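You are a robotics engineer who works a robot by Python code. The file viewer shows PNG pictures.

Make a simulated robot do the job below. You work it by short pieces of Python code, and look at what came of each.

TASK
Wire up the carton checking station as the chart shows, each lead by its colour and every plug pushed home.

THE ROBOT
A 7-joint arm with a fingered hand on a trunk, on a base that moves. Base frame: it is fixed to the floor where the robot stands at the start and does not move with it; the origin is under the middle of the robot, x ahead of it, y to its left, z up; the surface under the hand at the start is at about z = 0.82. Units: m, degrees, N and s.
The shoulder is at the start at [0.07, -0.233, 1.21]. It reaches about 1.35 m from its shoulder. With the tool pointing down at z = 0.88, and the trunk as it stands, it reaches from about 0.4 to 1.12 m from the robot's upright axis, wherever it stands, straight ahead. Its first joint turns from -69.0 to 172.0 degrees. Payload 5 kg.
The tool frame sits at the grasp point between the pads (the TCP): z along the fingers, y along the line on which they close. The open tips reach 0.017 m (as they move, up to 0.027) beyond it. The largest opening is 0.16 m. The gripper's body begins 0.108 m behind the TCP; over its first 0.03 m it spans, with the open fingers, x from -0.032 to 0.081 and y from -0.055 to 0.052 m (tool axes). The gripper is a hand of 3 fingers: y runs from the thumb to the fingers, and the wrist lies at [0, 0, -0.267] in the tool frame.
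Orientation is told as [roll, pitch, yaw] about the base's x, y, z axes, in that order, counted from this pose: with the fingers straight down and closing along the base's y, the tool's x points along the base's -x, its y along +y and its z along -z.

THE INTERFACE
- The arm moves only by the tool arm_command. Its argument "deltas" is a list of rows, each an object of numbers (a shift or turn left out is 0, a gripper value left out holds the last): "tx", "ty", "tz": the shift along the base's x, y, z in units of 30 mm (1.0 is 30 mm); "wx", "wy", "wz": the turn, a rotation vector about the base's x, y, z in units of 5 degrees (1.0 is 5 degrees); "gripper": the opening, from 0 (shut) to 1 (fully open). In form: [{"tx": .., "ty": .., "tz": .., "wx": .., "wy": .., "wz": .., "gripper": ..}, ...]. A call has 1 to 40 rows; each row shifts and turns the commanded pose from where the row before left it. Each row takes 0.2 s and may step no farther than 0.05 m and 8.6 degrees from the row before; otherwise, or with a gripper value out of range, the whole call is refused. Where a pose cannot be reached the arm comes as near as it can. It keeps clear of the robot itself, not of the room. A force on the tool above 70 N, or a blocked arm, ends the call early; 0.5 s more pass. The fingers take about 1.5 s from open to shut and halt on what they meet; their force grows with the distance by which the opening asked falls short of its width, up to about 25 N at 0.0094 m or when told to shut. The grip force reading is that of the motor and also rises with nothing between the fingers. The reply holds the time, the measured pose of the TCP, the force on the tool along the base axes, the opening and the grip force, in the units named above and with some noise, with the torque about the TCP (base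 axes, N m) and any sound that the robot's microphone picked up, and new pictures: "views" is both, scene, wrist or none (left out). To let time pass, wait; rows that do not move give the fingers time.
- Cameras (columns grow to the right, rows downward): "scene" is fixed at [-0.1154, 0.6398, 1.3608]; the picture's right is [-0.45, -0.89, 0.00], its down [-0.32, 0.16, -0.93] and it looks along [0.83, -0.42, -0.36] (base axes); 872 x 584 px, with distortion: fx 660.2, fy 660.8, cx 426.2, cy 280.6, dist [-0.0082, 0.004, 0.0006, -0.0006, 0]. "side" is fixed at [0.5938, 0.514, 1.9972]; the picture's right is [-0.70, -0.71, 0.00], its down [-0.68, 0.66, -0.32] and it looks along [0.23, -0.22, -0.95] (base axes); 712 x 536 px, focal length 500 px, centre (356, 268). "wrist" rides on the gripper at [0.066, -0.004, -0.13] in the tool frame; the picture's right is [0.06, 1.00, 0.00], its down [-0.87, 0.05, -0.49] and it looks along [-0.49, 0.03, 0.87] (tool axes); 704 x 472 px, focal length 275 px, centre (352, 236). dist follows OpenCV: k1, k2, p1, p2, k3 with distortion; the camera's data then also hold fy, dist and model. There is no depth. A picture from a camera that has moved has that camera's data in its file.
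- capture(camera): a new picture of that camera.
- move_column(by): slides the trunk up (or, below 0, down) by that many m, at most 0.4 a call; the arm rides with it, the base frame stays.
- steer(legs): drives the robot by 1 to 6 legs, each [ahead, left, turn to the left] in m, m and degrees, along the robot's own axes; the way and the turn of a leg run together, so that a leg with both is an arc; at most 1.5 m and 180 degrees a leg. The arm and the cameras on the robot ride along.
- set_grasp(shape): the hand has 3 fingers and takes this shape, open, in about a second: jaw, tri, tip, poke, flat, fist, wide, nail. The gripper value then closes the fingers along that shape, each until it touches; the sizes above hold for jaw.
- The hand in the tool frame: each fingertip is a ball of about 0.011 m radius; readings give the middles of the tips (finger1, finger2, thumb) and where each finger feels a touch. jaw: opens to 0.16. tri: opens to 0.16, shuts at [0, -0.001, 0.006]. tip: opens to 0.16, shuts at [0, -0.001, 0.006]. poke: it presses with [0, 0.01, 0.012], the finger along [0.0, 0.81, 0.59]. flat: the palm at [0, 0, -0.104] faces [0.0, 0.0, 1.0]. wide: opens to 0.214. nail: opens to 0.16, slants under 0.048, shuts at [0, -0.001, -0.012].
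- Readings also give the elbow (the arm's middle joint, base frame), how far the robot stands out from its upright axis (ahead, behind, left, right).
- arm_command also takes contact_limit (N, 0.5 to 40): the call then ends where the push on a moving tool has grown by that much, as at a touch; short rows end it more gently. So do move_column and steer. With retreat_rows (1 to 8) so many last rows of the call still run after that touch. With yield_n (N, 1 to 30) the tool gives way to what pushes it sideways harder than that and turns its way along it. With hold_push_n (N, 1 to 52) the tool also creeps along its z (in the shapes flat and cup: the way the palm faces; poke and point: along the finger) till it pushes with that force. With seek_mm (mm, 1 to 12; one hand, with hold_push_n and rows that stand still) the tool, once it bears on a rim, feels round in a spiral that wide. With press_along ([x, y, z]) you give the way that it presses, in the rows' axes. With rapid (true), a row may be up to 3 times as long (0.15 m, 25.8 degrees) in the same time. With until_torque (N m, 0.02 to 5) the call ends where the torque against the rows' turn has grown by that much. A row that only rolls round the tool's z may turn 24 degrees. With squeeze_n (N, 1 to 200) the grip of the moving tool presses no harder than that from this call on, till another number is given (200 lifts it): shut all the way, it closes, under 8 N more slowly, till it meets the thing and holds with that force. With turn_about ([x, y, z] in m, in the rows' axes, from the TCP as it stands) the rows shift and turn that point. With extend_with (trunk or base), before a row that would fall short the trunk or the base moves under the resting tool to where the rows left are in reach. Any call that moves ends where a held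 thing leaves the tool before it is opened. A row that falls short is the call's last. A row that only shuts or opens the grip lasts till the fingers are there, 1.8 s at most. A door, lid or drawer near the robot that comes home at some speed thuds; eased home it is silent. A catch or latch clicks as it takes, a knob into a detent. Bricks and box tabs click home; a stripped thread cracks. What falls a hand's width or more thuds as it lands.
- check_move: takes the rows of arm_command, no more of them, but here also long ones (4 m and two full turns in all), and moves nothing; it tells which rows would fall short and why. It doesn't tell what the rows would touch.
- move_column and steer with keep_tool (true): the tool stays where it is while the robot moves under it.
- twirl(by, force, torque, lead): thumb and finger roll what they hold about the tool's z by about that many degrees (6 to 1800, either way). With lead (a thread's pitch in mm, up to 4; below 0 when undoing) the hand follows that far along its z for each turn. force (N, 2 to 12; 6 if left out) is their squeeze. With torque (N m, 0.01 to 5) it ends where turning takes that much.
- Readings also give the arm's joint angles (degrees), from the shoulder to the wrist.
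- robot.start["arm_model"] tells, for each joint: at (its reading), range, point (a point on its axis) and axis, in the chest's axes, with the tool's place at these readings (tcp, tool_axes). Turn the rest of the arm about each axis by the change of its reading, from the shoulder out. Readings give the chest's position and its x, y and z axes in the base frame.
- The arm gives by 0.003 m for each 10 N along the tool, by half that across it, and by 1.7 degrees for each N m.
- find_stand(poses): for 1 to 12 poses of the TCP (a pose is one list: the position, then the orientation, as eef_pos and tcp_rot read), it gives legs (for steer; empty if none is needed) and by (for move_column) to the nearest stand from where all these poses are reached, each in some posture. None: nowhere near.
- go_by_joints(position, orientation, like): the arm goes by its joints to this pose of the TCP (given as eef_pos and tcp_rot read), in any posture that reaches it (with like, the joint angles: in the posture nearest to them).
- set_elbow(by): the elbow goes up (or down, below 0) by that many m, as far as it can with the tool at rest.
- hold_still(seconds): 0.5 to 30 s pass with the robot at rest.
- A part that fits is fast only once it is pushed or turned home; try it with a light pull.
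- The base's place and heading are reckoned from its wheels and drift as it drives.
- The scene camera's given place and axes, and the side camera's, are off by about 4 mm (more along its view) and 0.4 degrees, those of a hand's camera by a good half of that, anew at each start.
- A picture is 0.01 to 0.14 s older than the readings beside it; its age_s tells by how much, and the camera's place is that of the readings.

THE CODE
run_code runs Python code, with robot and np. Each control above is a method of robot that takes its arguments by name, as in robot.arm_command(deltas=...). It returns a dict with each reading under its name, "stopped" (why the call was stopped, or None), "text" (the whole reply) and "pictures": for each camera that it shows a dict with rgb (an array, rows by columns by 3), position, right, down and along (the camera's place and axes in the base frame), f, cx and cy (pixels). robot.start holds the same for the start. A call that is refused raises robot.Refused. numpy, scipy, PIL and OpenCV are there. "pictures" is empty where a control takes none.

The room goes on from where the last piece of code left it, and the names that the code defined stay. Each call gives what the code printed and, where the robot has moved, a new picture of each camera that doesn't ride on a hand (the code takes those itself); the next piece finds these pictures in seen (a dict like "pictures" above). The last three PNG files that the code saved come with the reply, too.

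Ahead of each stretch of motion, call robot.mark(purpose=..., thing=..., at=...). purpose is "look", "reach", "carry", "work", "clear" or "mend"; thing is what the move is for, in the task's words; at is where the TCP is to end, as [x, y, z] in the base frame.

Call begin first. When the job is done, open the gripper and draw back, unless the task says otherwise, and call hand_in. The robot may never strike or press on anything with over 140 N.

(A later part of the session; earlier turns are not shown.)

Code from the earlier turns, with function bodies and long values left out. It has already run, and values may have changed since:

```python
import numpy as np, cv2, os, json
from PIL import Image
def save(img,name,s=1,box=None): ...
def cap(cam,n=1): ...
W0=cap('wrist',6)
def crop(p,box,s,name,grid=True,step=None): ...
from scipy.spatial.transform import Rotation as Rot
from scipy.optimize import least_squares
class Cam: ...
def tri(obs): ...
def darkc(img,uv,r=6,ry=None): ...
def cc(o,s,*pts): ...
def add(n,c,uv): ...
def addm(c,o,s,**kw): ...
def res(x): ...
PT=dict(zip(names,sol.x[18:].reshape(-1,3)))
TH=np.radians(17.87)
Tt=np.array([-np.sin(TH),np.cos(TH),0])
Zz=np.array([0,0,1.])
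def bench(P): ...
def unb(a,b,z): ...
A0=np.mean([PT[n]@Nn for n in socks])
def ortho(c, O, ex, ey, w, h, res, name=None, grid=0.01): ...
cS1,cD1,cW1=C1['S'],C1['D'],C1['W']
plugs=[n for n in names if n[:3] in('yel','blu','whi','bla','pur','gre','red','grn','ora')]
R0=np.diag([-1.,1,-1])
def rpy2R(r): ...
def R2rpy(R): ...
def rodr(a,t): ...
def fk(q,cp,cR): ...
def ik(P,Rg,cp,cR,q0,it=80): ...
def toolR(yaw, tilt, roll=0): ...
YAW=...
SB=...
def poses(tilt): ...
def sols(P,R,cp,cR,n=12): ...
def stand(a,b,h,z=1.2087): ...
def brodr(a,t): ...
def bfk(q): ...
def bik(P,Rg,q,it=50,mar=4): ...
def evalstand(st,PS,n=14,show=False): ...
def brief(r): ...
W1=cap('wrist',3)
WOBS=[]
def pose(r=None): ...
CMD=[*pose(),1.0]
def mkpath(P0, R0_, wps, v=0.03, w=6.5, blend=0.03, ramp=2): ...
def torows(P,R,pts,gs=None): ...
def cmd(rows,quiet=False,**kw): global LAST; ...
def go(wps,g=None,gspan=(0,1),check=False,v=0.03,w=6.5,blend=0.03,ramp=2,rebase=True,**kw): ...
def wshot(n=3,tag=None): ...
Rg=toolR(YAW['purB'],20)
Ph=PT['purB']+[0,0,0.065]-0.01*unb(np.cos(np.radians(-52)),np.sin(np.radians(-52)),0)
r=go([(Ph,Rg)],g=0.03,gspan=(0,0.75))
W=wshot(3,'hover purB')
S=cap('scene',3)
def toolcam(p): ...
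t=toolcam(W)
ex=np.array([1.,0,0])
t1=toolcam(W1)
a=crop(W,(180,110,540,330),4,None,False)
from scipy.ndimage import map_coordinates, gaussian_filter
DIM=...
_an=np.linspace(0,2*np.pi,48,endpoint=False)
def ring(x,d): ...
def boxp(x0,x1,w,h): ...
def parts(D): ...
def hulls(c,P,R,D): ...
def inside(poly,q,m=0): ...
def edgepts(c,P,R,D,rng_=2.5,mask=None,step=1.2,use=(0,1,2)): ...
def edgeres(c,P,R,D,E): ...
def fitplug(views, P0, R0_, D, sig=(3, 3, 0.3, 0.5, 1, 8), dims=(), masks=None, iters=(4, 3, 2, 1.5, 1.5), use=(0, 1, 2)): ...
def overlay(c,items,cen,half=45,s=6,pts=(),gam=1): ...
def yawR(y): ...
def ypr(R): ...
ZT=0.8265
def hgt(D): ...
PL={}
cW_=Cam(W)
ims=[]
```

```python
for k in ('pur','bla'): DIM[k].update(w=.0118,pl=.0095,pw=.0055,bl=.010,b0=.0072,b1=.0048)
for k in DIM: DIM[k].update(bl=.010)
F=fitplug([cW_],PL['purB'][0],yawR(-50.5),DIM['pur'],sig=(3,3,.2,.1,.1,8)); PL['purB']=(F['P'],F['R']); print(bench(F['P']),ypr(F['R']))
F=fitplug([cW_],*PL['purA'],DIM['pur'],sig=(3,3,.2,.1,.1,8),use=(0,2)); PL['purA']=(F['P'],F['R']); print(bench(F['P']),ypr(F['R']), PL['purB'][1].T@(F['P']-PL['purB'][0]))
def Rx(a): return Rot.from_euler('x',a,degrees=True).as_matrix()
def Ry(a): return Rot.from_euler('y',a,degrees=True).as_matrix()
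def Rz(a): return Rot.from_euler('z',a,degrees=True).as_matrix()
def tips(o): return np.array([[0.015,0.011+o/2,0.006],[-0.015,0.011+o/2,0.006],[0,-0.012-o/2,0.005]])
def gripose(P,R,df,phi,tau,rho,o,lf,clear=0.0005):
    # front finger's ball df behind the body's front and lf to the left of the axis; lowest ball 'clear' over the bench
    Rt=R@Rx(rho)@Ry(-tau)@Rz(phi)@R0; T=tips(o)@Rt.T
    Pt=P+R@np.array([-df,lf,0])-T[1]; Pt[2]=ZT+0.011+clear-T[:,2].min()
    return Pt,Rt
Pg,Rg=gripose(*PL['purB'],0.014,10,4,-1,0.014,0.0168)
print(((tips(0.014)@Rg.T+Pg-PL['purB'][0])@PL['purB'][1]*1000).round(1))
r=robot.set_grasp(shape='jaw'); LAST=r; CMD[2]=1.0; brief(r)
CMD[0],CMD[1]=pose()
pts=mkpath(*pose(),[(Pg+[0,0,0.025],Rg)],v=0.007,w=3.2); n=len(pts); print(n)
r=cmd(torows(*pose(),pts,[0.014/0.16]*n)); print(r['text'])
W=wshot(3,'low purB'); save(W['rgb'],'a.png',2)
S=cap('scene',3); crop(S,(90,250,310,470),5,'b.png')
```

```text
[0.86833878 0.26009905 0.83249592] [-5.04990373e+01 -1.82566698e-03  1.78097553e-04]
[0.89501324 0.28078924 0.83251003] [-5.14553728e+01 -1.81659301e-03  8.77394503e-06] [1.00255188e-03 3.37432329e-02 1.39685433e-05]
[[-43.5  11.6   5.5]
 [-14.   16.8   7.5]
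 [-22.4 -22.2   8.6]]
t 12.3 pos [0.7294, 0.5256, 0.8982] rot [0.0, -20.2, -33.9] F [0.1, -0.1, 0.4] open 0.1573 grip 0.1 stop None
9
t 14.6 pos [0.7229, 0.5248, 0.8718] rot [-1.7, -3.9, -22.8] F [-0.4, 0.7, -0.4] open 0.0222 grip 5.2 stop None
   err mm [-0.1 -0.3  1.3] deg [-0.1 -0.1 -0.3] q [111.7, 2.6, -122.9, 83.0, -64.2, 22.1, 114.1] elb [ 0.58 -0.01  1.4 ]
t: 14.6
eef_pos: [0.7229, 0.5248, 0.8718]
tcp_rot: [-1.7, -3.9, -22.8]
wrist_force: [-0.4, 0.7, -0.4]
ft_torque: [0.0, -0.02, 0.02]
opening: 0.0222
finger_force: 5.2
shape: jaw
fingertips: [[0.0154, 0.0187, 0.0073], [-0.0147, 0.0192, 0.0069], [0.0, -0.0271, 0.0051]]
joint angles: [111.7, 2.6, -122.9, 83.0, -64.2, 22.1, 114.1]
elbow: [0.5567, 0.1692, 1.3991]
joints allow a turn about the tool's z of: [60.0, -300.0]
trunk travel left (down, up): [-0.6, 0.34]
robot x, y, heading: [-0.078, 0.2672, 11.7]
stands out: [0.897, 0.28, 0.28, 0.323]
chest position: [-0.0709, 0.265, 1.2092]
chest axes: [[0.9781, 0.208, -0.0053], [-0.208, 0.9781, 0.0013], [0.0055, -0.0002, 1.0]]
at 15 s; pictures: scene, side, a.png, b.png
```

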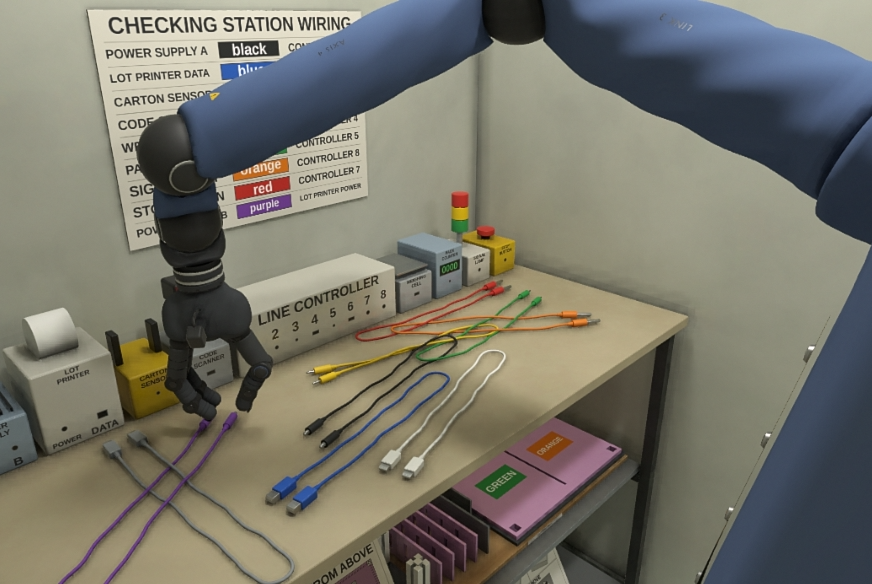

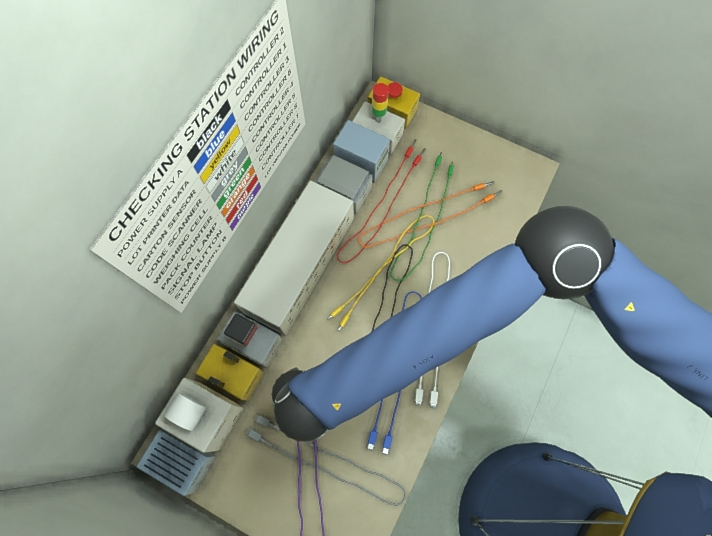

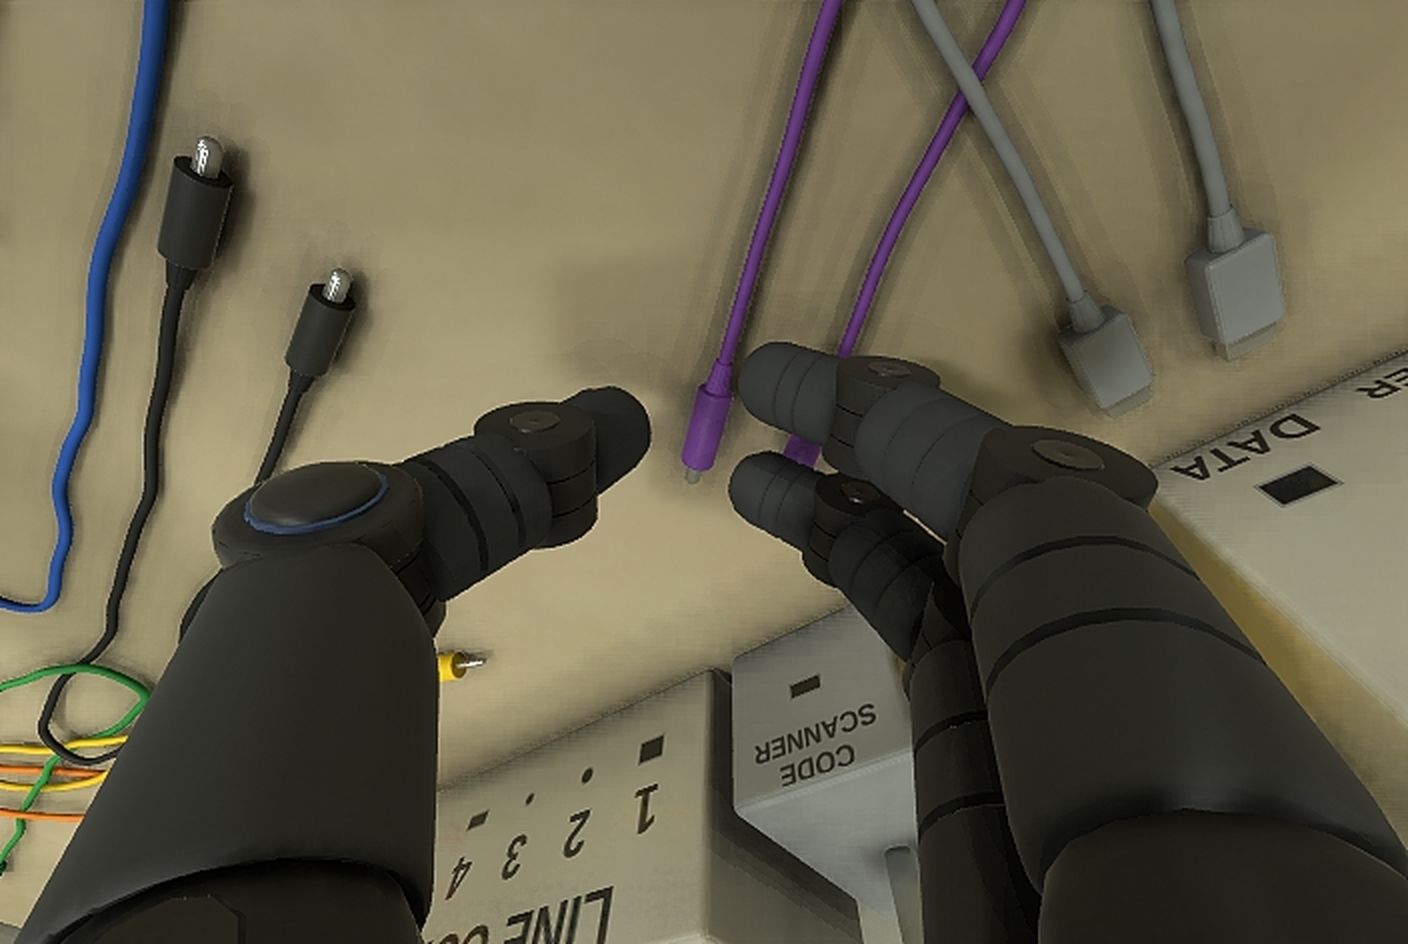

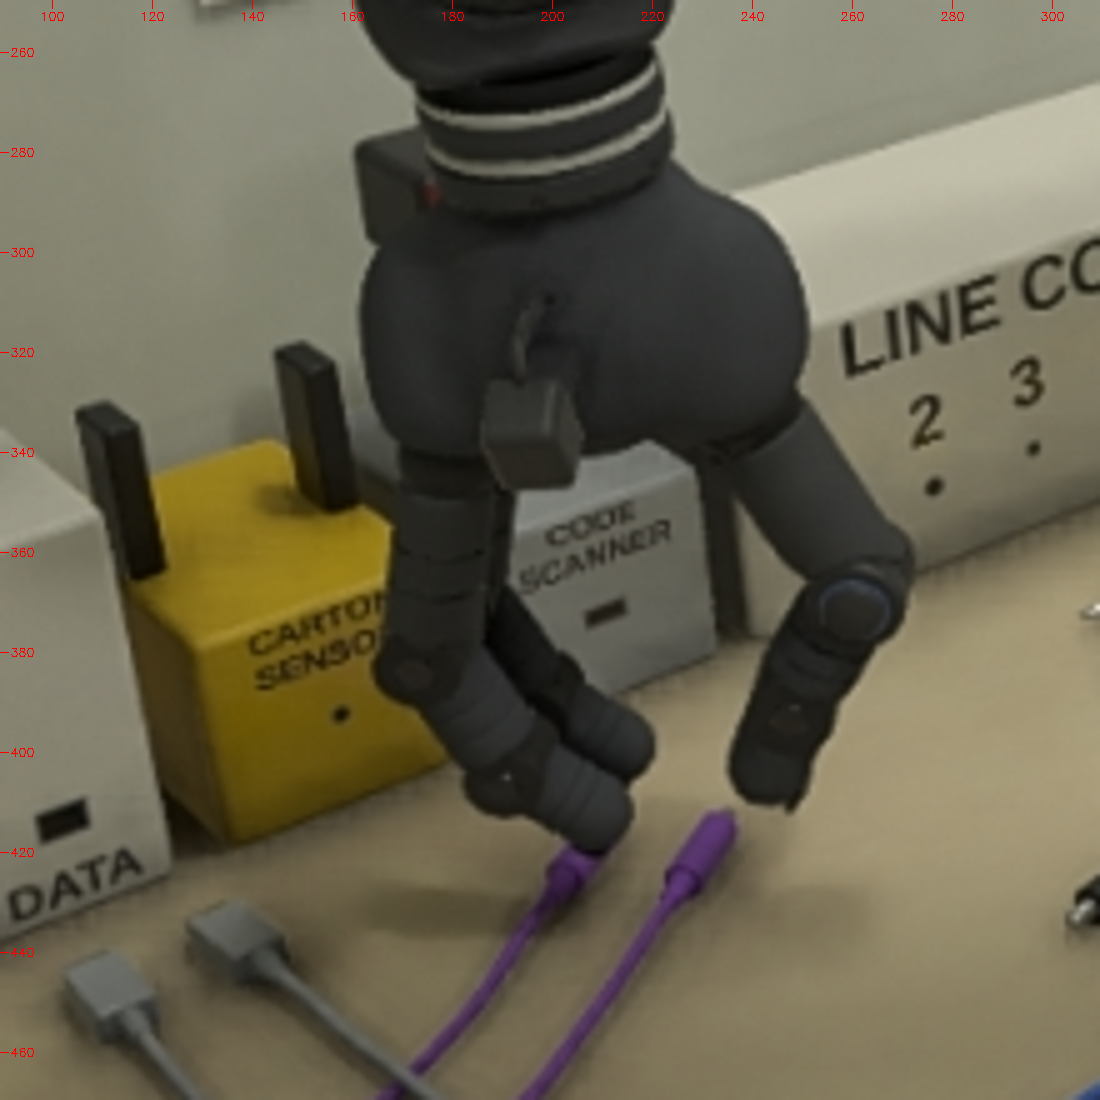

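```python
r=robot.capture(camera='wrist'); print({k:v for k,v in r.items() if k!='pictures'})
W=wshot(3,'low purB 2')
t=toolcam(W)
for nm,uv,x in [('thumb DIP',(534/2,420/2),0.012),('thumb PIP',(315/2,494/2),0.016),('f1 DIP',(890/2,370/2),0.027),('f1 PIP',(1068/2,454/2),0.029),('f2 DIP',(860/2,491/2),-0.003)]:
    print(nm,t.onplane(uv,[x,0,0],ex).round(4))
a=crop(W,(180,110,540,330),4,None,False)
for ft in W['r']['fingertips']:
    uv=t.proj(np.array(ft)); d=np.linalg.norm(np.array(ft)-t.p); cv2.circle(a,(int((uv[0]-180)*4),int((uv[1]-110)*4)),int(0.011/d*t.f*4),(0,255,0),1)
Image.fromarray(a).save('a.png')
c=Cam(W)
F=fitplug([c],*PL['purB'],DIM['pur'],sig=(3,3,.2,.1,.1,8)); print(bench(F['P']),ypr(F['R']))
F=fitplug([c,cW_],*PL['purB'],DIM['pur'],sig=(3,3,3,.1,.1,8)); print(bench(F['P']),ypr(F['R']),F['sd'])
for n in ['blaA','blaB','greA','greB']:
    F=fitplug([c,cW_],*PL[n],DIM[n[:3]],sig=(3,3,3,.1,.1,8)); print(n,bench(F['P']),ypr(F['R']).round(1),F['sd'],F['med'])
```

```text
{'stopped': None, 'text': 'taken', 'taken': ''}
thumb DIP [ 0.012  -0.0404 -0.0113]
thumb PIP [ 0.016  -0.064  -0.0528]
f1 DIP [ 0.027   0.0417 -0.0049]
f1 PIP [ 0.029   0.0572 -0.0494]
f2 DIP [-0.003   0.0394 -0.0103]
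[0.86833052 0.25821009 0.83250636] [-5.10168740e+01 -6.27743917e-03  4.08946945e-04]
[0.87200228 0.2552025  0.82516611] [-5.04203069e+01 -1.16092419e-02  1.48181948e-03] [0.51 0.09 0.69 0.1  0.1  0.26]
blaA [0.75791209 0.20410854 0.83096909] [104.8   0.    0. ] [0.54 0.3  0.74 0.1  0.1  0.28] 0.4665738079271582
blaB [0.71797523 0.20647262 0.8315502 ] [104.1   0.    0. ] [0.41 0.36 0.6  0.1  0.1  0.2 ] 0.512584216956969
greA [0.93128746 0.38475232 0.82452649] [ 2.4 -0.  -0. ] [0.28 0.08 0.34 0.1  0.1  0.17] 0.19967426331702423
greB [0.9296469  0.41835531 0.82626931] [-2.9 -0.  -0. ] [0.29 0.19 0.35 0.1  0.1  0.21] 0.3097100875199882
at 15 s; pictures: a.png
```

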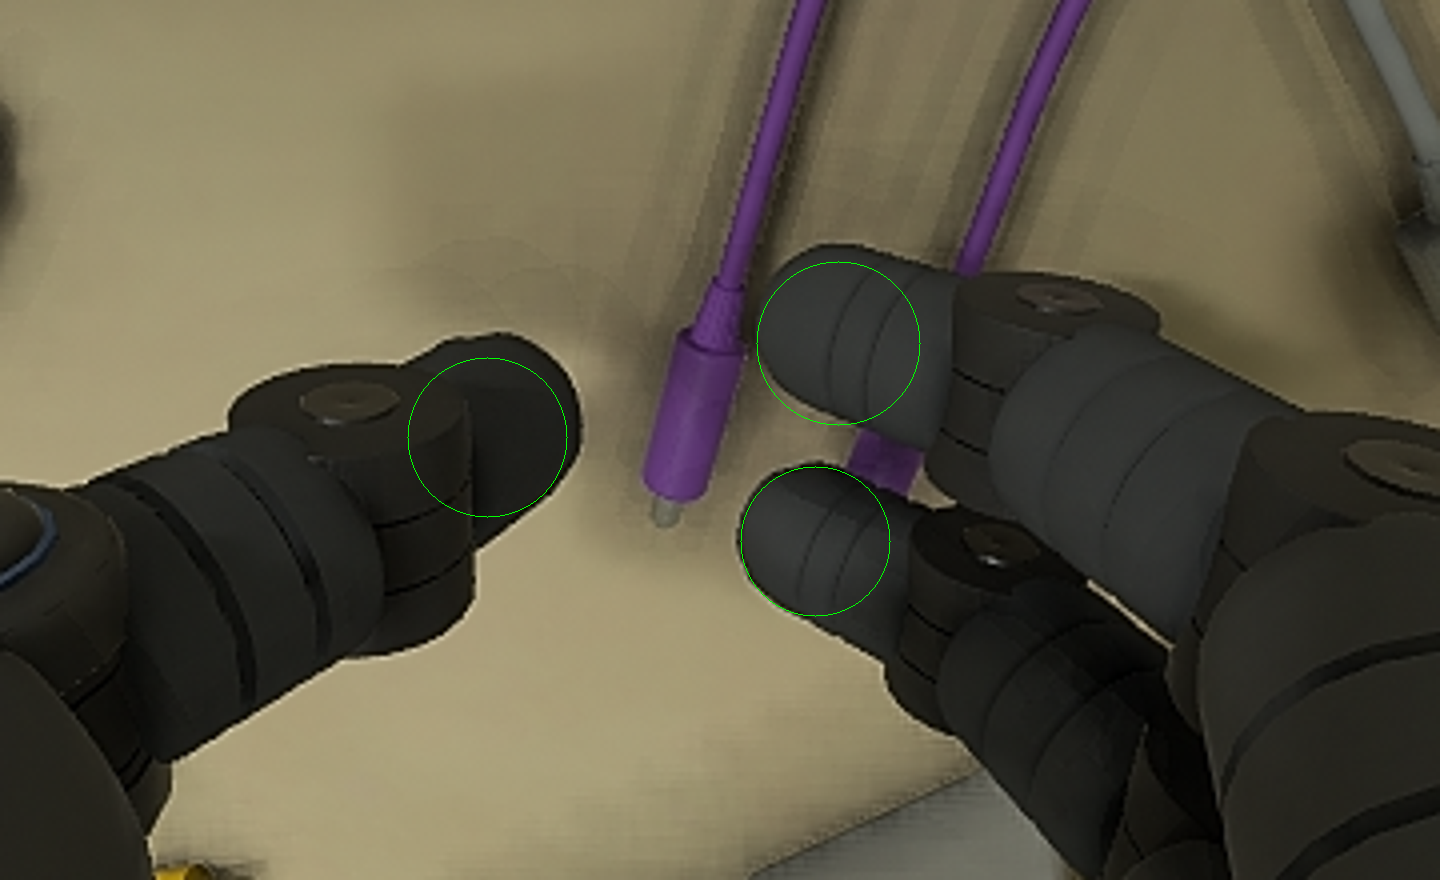

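```python
r=robot.hold_still(seconds=0.5); LAST=r; print(r['text'])
for i in range(4):
    p=robot.capture(camera='wrist')['pictures']['wrist']; print(p['position'],p['along'],p['right'],p['age_s'])
W=wshot(3,'low purB 3'); S=cap('scene',4)
cS_=cS1.copy(); cS_.rgb=S['rgb']; cS_.sm=None
t=toolcam(W)
a=crop(W,(100,120,600,330),3,None,True)
for ft in W['r']['fingertips']:
    uv=t.proj(np.array(ft)); d=np.linalg.norm(np.array(ft)-t.p); cv2.circle(a,(int((uv[0]-100)*3),int((uv[1]-120)*3)),int(0.011/d*t.f*3),(0,255,0),1)
Image.fromarray(a).save('a.png')
P,R=pose(); a=crop(S,(150,320,290,440),8,None,True)
for ft in W['r']['fingertips']:
    X=P+R@np.array(ft); uv=cS1.proj(X); d=np.linalg.norm(X-cS1.p); cv2.circle(a,(int((uv[0]-150)*8),int((uv[1]-320)*8)),int(0.011/d*cS1.f*8),(0,255,0),1)
Image.fromarray(a).save('b.png')
```

```text
t: 15.2
eef_pos: [0.7228, 0.5244, 0.8715]
tcp_rot: [-1.7, -3.9, -22.8]
wrist_force: [-0.6, 0.3, 0.1]
mean force: [-0.02, -0.32, -0.02]
ft_torque: [0.02, -0.02, -0.03]
opening: 0.0137
finger_force: 0.0
shape: jaw
fingertips: [[0.0155, 0.0166, 0.0054], [-0.0148, 0.018, 0.0066], [0.0005, -0.0192, 0.0053]]
joint angles: [111.7, 2.7, -122.9, 83.0, -64.2, 22.0, 114.1]
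elbow: [0.5568, 0.1692, 1.398]
trunk travel left (down, up): [-0.6, 0.34]
robot x, y, heading: [-0.078, 0.2672, 11.7]
stands out: [0.896, 0.28, 0.28, 0.323]
chest position: [-0.0708, 0.2649, 1.2092]
chest axes: [[0.9781, 0.208, -0.0053], [-0.2079, 0.9781, 0.0014], [0.0055, -0.0003, 1.0]]
[0.6538 0.5532 0.9953] [ 0.5069 -0.2076 -0.8366] [ 0.3314  0.9429 -0.0332] 0.024
[0.6538 0.5532 0.9953] [ 0.5069 -0.2076 -0.8366] [ 0.3314  0.9429 -0.0332] 0.024
[0.6538 0.5532 0.9953] [ 0.5069 -0.2076 -0.8366] [ 0.3314  0.9429 -0.0332] 0.024
[0.6538 0.5532 0.9953] [ 0.5069 -0.2076 -0.8366] [ 0.3314  0.9429 -0.0332] 0.024
at 15 s; pictures: scene, side, a.png, b.png
```

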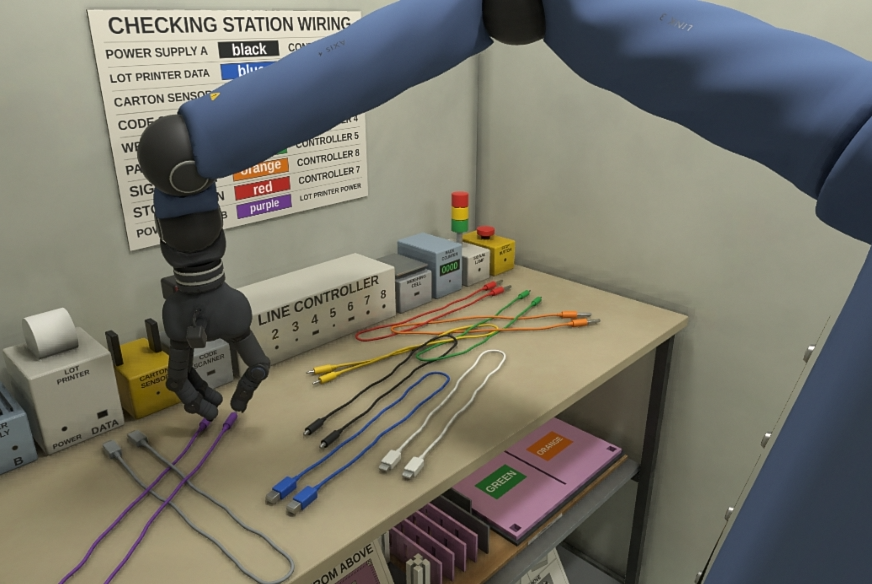

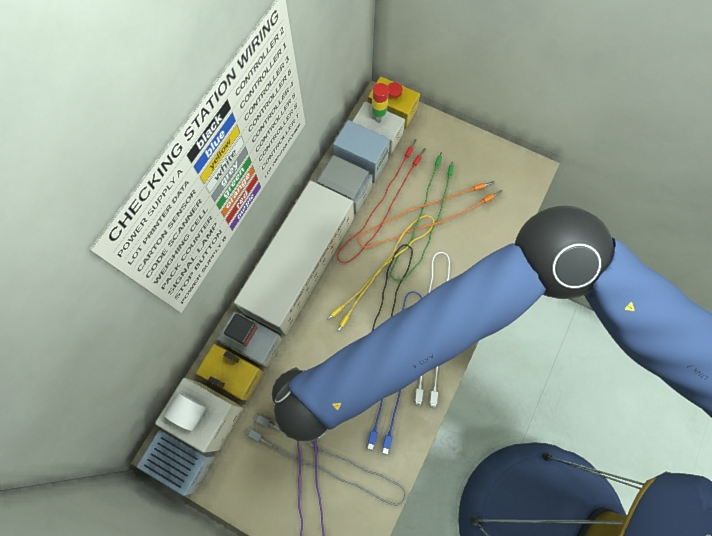

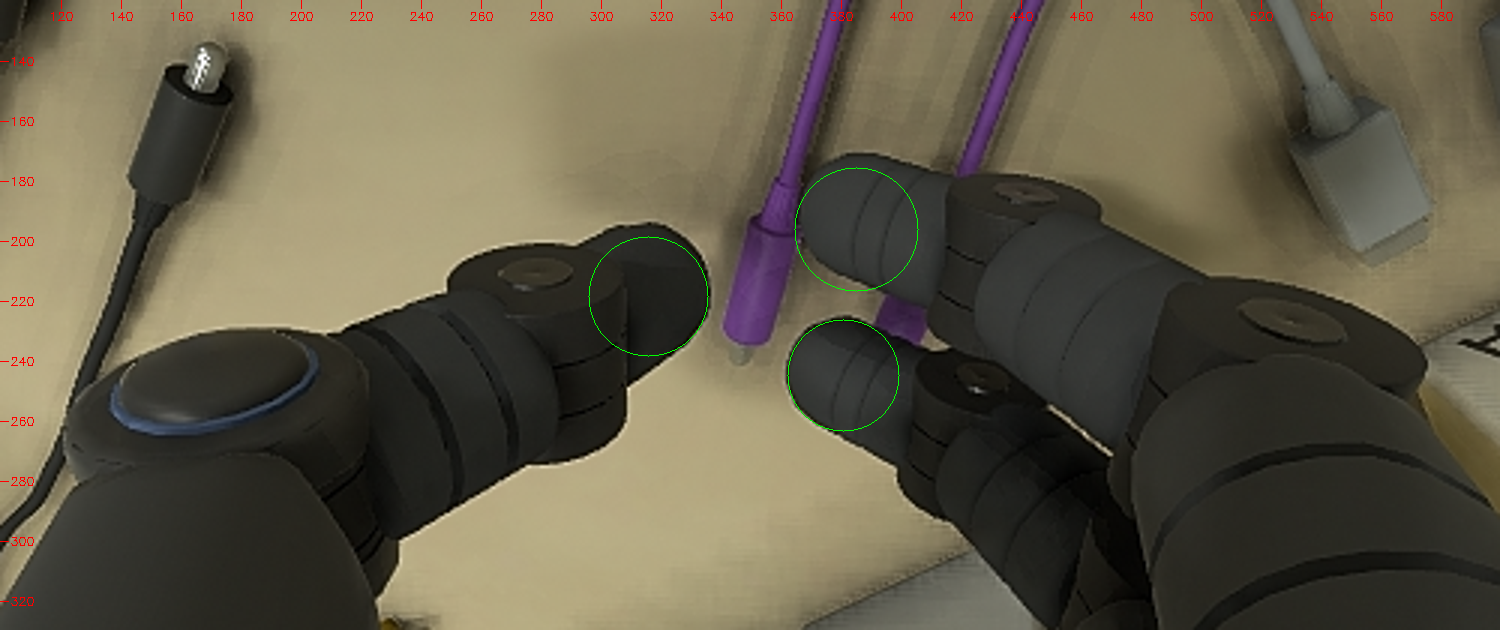

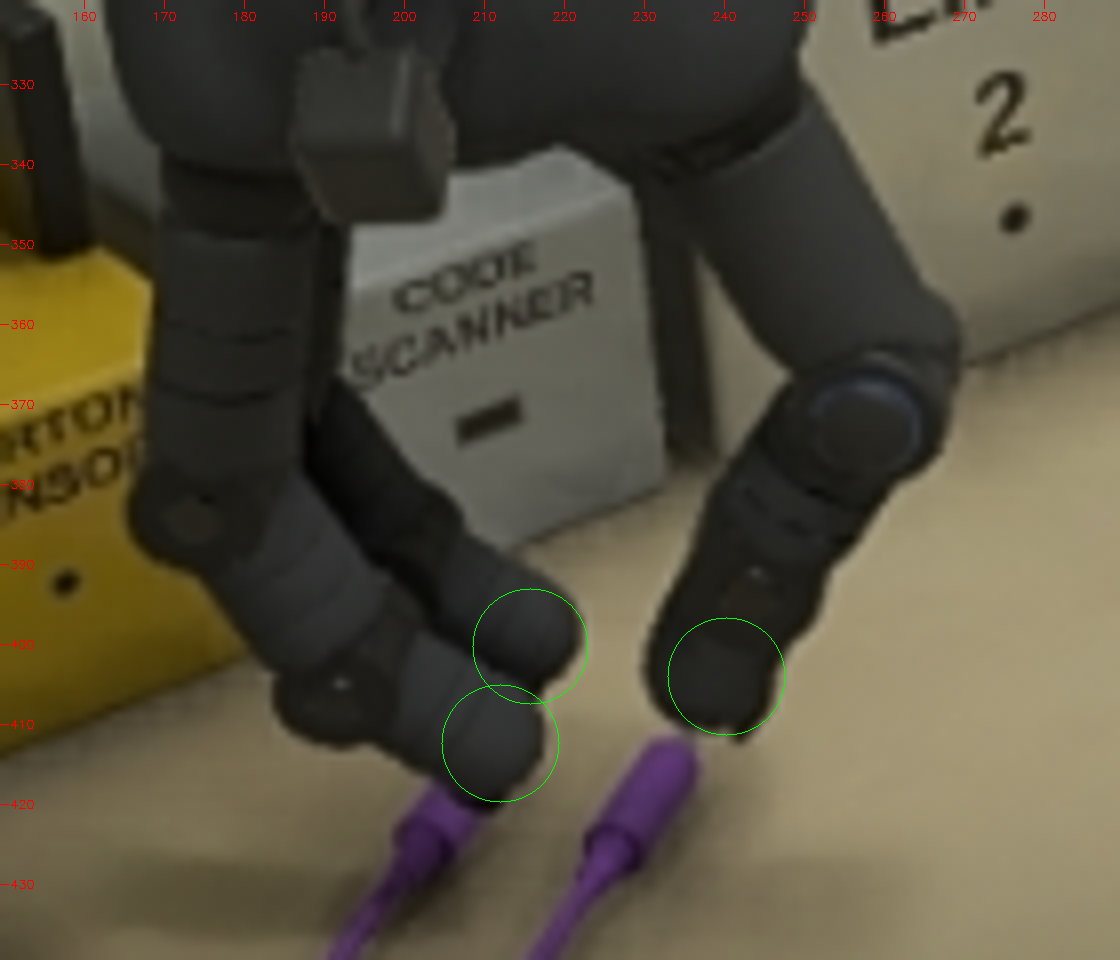

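```python
print(t.p,t.R.T)
P,R=pose(); c=Cam(W)
for nm,s_,w_ in [('f1 PIP',(197,522),(1292,321)),('f1 DIP',(337,700),(1026,194)),('th PIP',(865,423),(215,383)),('th DIP',(750,595),(535,273))]:
    X,e=tri([(cS1,cc((150,320),8,s_)[0]+[1.8,0.3]),(c,cc((100,120),3,w_)[0])]); print(nm,((X-P)@R*1000).round(1),e.round(1))
ZS=0.8574
SOCK={n:unb(A0,b,ZS) for n,b in SB.items()}
def findsock(c,n,r=None):
    X=SOCK[n]; uv=c.proj(X); 
    cs=c.proj(np.array([X+Tt*a*0.009+Zz*b*0.007 for a in(-1,1) for b in(-1,1)])); ex_=np.abs(cs-uv).max(0)
    return darkc(c.rgb,uv,int(ex_[0]+2.5),int(ex_[1]+2.5))
W0['tag']='start'
VIEWS=[(W0,['c1','c2','c3','c4','c5','c6','c7','c8','scan','weigh','count']),(WOBS[0],['c1','c2','c3','c4','c5','c6','c7','c8','scan','weigh','count']),(WOBS[1],['prD','c1','c2','c3','c4','c6']),(WOBS[-1],['prD','scan','c1','c2','c3','c4'])]
for p,ns in VIEWS:
    c=Cam(p); print(p['tag'],{n:(findsock(c,n)-c.proj(SOCK[n])).round(1).tolist() for n in ns})
```

```text
[ 0.06617557 -0.00400388 -0.12853654] [[ 6.20268700e-02  9.98074326e-01 -5.54531211e-04]
 [-8.69766625e-01  5.37804542e-02 -4.90523885e-01]
 [-4.89549472e-01  3.09079739e-02  8.71427571e-01]]
f1 PIP [ 31.5  51.9 -55.2] [-1.6 -1.1 -0.3 -0.2]
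f1 DIP [ 30.4  36.4 -16.1] [-1.4 -0.2 -0.5 -0. ]
th PIP [ 17.8 -57.  -55.9] [ 0.3 -0.6  0.1 -0.1]
th DIP [ 16.2 -32.3 -21.3] [-0.  0. -0.  0.]
start {'c1': [0.6, 0.1], 'c2': [0.5, -0.0], 'c3': [0.5, 0.1], 'c4': [0.2, 0.2], 'c5': [0.4, 0.2], 'c6': [0.3, 0.2], 'c7': [0.2, 0.1], 'c8': [0.1, 0.3], 'scan': [0.8, -0.1], 'weigh': [-0.0, 0.4], 'count': [0.3, 0.2]}
after steer {'c1': [-0.7, -0.1], 'c2': [-1.0, 0.1], 'c3': [-0.9, -0.1], 'c4': [-0.8, -0.1], 'c5': [-1.1, -0.1], 'c6': [-1.3, -0.0], 'c7': [-1.5, 0.0], 'c8': [-1.3, -0.2], 'scan': [-0.3, -0.1], 'weigh': [-1.7, -0.1], 'count': [-1.6, -0.0]}
hover purB {'prD': [5.9, -4.3], 'c1': [-0.1, -0.7], 'c2': [-0.3, -0.7], 'c3': [-0.4, -0.5], 'c4': [-0.2, -0.6], 'c6': [-0.2, -0.6]}
low purB 3 {'prD': [2.9, -1.5], 'scan': [-1.1, -0.2], 'c1': [-1.5, -0.0], 'c2': [-1.6, -0.0], 'c3': [-1.5, -0.2], 'c4': [-1.5, -0.1]}
at 15 s; pictures: none, as the robot has not moved
```

```python
TC=np.array([0.066,-0.004,-0.13]); _t=toolcam(WOBS[-1]); RC=_t.R.copy()
c=Cam(W)
F=fitplug([c],*PL['purB'],DIM['pur'],sig=(3,3,.2,.1,.1,8)); PL['purB']=(F['P'],F['R']); print(bench(F['P']),ypr(F['R']))
Pg,Rg=gripose(*PL['purB'],0.0135,10,4,-1,0.014,0.0170,clear=0)
print(bench(Pg-pose()[0])*1000)
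CMD[0],CMD[1]=pose()
pts=mkpath(*pose(),[(Pg+[0,0,0.010],Rg),(Pg+[0,0,0.003],Rg)],v=0.005,ramp=1,blend=0.003)
pts+=[(Pg+[0,0,0.003-0.001*k],Rg) for k in range(1,8)]
r=cmd(torows(*pose(),pts),contact_limit=2.0); print(r['text'])
W=wshot(2,'down purB'); print(W['position'],Cam(W).p-Cam(W).R@RC.T@TC)
crop(W,(230,120,490,300),4,'a.png')
```

```text
[0.86845624 0.25828811 0.83248624] [-5.09960347e+01 -6.67715077e-03  7.11551890e-04]
[  1.02236386  -1.20794498 -26.50147342]
t 18.1 pos [0.7244, 0.5244, 0.8407] rot [-1.7, -3.3, -22.8] F [0.6, -0.5, -0.1] open 0.0145 grip 0.0 stop None
   err mm [ 0.5  0.7 -0.3] deg [0.2 0.4 0.2] q [109.3, 2.7, -123.2, 82.1, -63.4, 20.7, 113.7] elb [ 0.59 -0.01  1.38]
t: 18.1
eef_pos: [0.7244, 0.5244, 0.8407]
tcp_rot: [-1.7, -3.3, -22.8]
wrist_force: [0.6, -0.5, -0.1]
ft_torque: [-0.01, 0.0, 0.01]
opening: 0.0145
finger_force: 0.0
shape: jaw
fingertips: [[0.0145, 0.0184, 0.0059], [-0.0154, 0.0182, 0.0061], [0.0005, -0.0192, 0.0053]]
joint angles: [109.3, 2.7, -123.2, 82.1, -63.4, 20.7, 113.7]
elbow: [0.5645, 0.169, 1.3758]
joints allow a turn about the tool's z of: [60.0, -300.0]
trunk travel left (down, up): [-0.6, 0.34]
robot x, y, heading: [-0.078, 0.2672, 11.7]
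stands out: [0.899, 0.28, 0.28, 0.323]
chest position: [-0.0708, 0.2649, 1.2092]
chest axes: [[0.9781, 0.208, -0.0054], [-0.208, 0.9781, 0.0015], [0.0056, -0.0003, 1.0]]
[0.6571 0.5528 0.9668] [0.72505095 0.52468056 0.84084777]
at 18 s; pictures: scene, side, a.png
```

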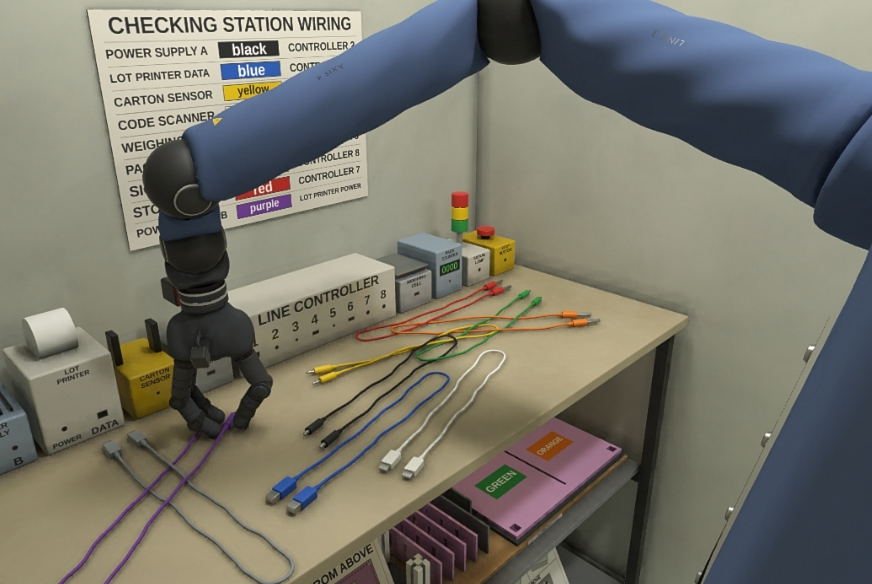

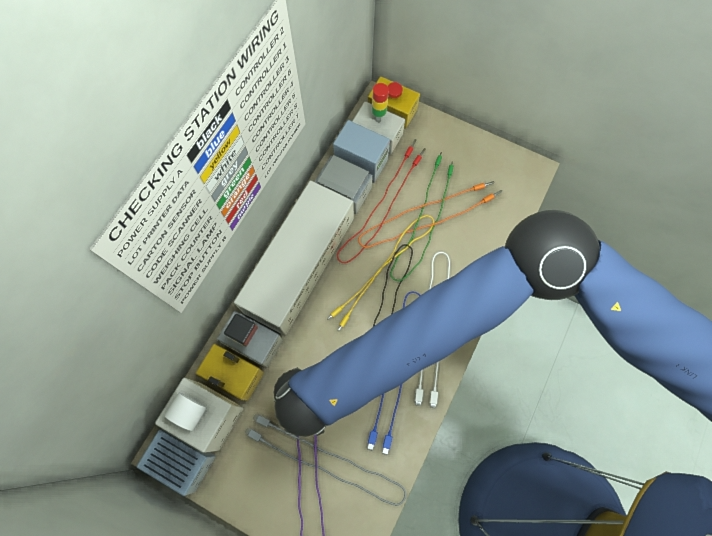

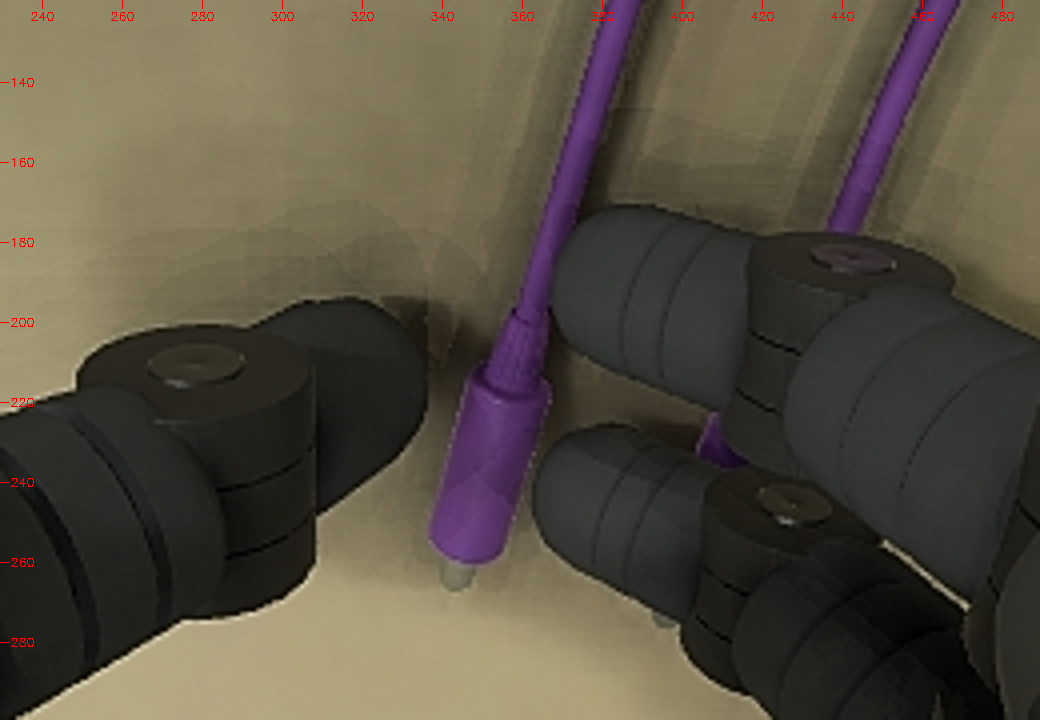

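```python
cl,cd=Cam(WOBS[-2]),Cam(WOBS[-1]); print([p['tag'] for p in WOBS])
save(W['rgb'],'a.png',2)
for n in ['purB','blaA','blaB','greA','greB']:
    P0_=PL[n][0]-[0,0,0.004]
    F=fitplug([cl,cd],P0_,PL[n][1],DIM[n[:3]],sig=(5,5,5,.1,.1,8),iters=(7,5,4,3,2,1.5,1.5)); print(n,bench(F['P']).round(4),ypr(F['R']).round(1),F['sd'],F['med'].round(2),'table',(F['P'][2]-hgt(F['D'])/2).round(4))
for n in ['prD','scan','c1','c2','c3','c4']:
    try:
        X,e=tri([(c,findsock(c,n)) for c in (cl,cd)]); print(n,bench(X).round(4),e.round(1))
    except Exception as ex_: print(n,ex_)
```

```text
['after steer', 'hover purB', 'low purB', 'low purB 2', 'low purB 3', 'down purB']
purB [0.8675 0.2602 0.8363] [-50.5  -0.    0. ] [0.44 0.12 0.63 0.1  0.1  0.28] 0.53 table 0.8304
blaA [0.758  0.2027 0.8297] [104.5   0.    0. ] [0.38 0.24 0.49 0.1  0.1  0.21] 0.48 table 0.8238
blaB [0.7258 0.2111 0.8355] [91.1  0.  -0. ] [0.36 0.34 0.51 0.1  0.1  0.2 ] 0.5 table 0.8296
greA [0.9221 0.3814 0.836 ] [ 3.4 -0.   0. ] [0.41 0.19 0.43 0.1  0.1  0.2 ] 0.37 table 0.8305
greB [0.9237 0.4155 0.835 ] [4. 0. 0.] [0.31 0.23 0.34 0.1  0.1  0.25] 0.4 table 0.8295
prD boolean index did not match indexed array along axis 1; size of axis is 85 but size of corresponding boolean axis is 49
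scan [0.9555 0.245  0.8661] [ 0.9 -0.1 -0.8  0.1]
c1 [0.9578 0.1676 0.8645] [ 0.9  0.1 -0.8 -0.1]
c2 [0.9589 0.1282 0.8636] [ 0.9  0.2 -0.8 -0.2]
c3 [0.9593 0.0894 0.8633] [ 0.9  0.3 -0.8 -0.3]
c4 [0.9595 0.0506 0.8631] [ 0.8  0.3 -0.7 -0.3]
at 18 s; pictures: a.png
```

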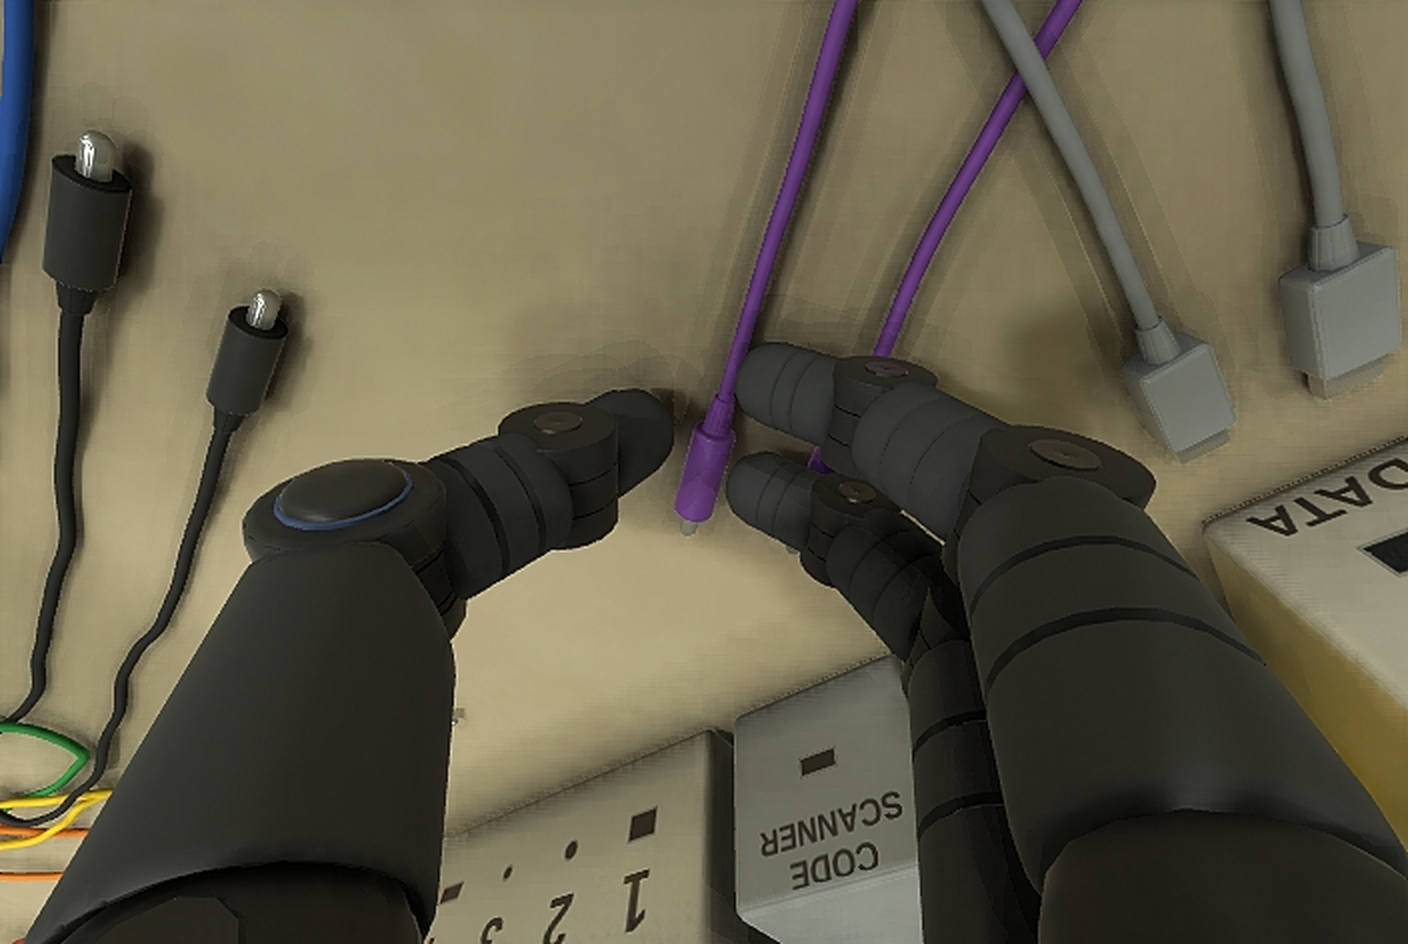

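```python
r=cmd([dict(tz=-0.001/0.03)]*8,contact_limit=2.0); print(r['text'])
W=wshot(2,'touch purB'); print(W['position'],Cam(W).p-Cam(W).R@RC.T@TC)
crop(W,(230,120,490,300),4,'a.png')
```

```text
t 19.1 pos [0.7247, 0.5246, 0.8398] rot [-1.6, -3.3, -22.8] F [0.4, 0.6, 1.7] open 0.0146 grip 0.0 stop stopped in row 2: the force on the tool changed by as much as was asked; the commanded pose now lies on the row's line, as far along as the tool got
   err mm [0.8 0.8 6.8] deg [0.3 0.4 0.2] q [109.2, 2.7, -123.2, 82.1, -63.4, 20.7, 113.6] elb [ 0.59 -0.01  1.38]
t: 19.1
eef_pos: [0.7247, 0.5246, 0.8398]
tcp_rot: [-1.6, -3.3, -22.8]
wrist_force: [0.4, 0.6, 1.7]
ft_torque: [0.04, -0.01, 0.01]
opening: 0.0146
finger_force: 0.0
shape: jaw
fingertips: [[0.015, 0.017, 0.0061], [-0.0154, 0.0182, 0.0061], [0.0005, -0.0192, 0.0053]]
touch: [[0.0208, 0.0145, 0.0181], -, -]
joint angles: [109.2, 2.7, -123.2, 82.1, -63.4, 20.7, 113.6]
elbow: [0.5649, 0.1676, 1.3776]
joints allow a turn about the tool's z of: [60.0, -300.0]
trunk travel left (down, up): [-0.599, 0.341]
robot x, y, heading: [-0.078, 0.2672, 11.7]
stands out: [0.899, 0.28, 0.28, 0.323]
chest position: [-0.0709, 0.2649, 1.2092]
chest axes: [[0.9781, 0.208, -0.0053], [-0.208, 0.9781, 0.0014], [0.0054, -0.0003, 1.0]]
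stopped in row 2: the force on the tool changed by as much as was asked; the commanded pose now lies on the row's line, as far along as the tool got
[0.6572 0.5526 0.9656] [0.72518251 0.52447245 0.83966661]
at 19 s; pictures: scene, side, a.png
```

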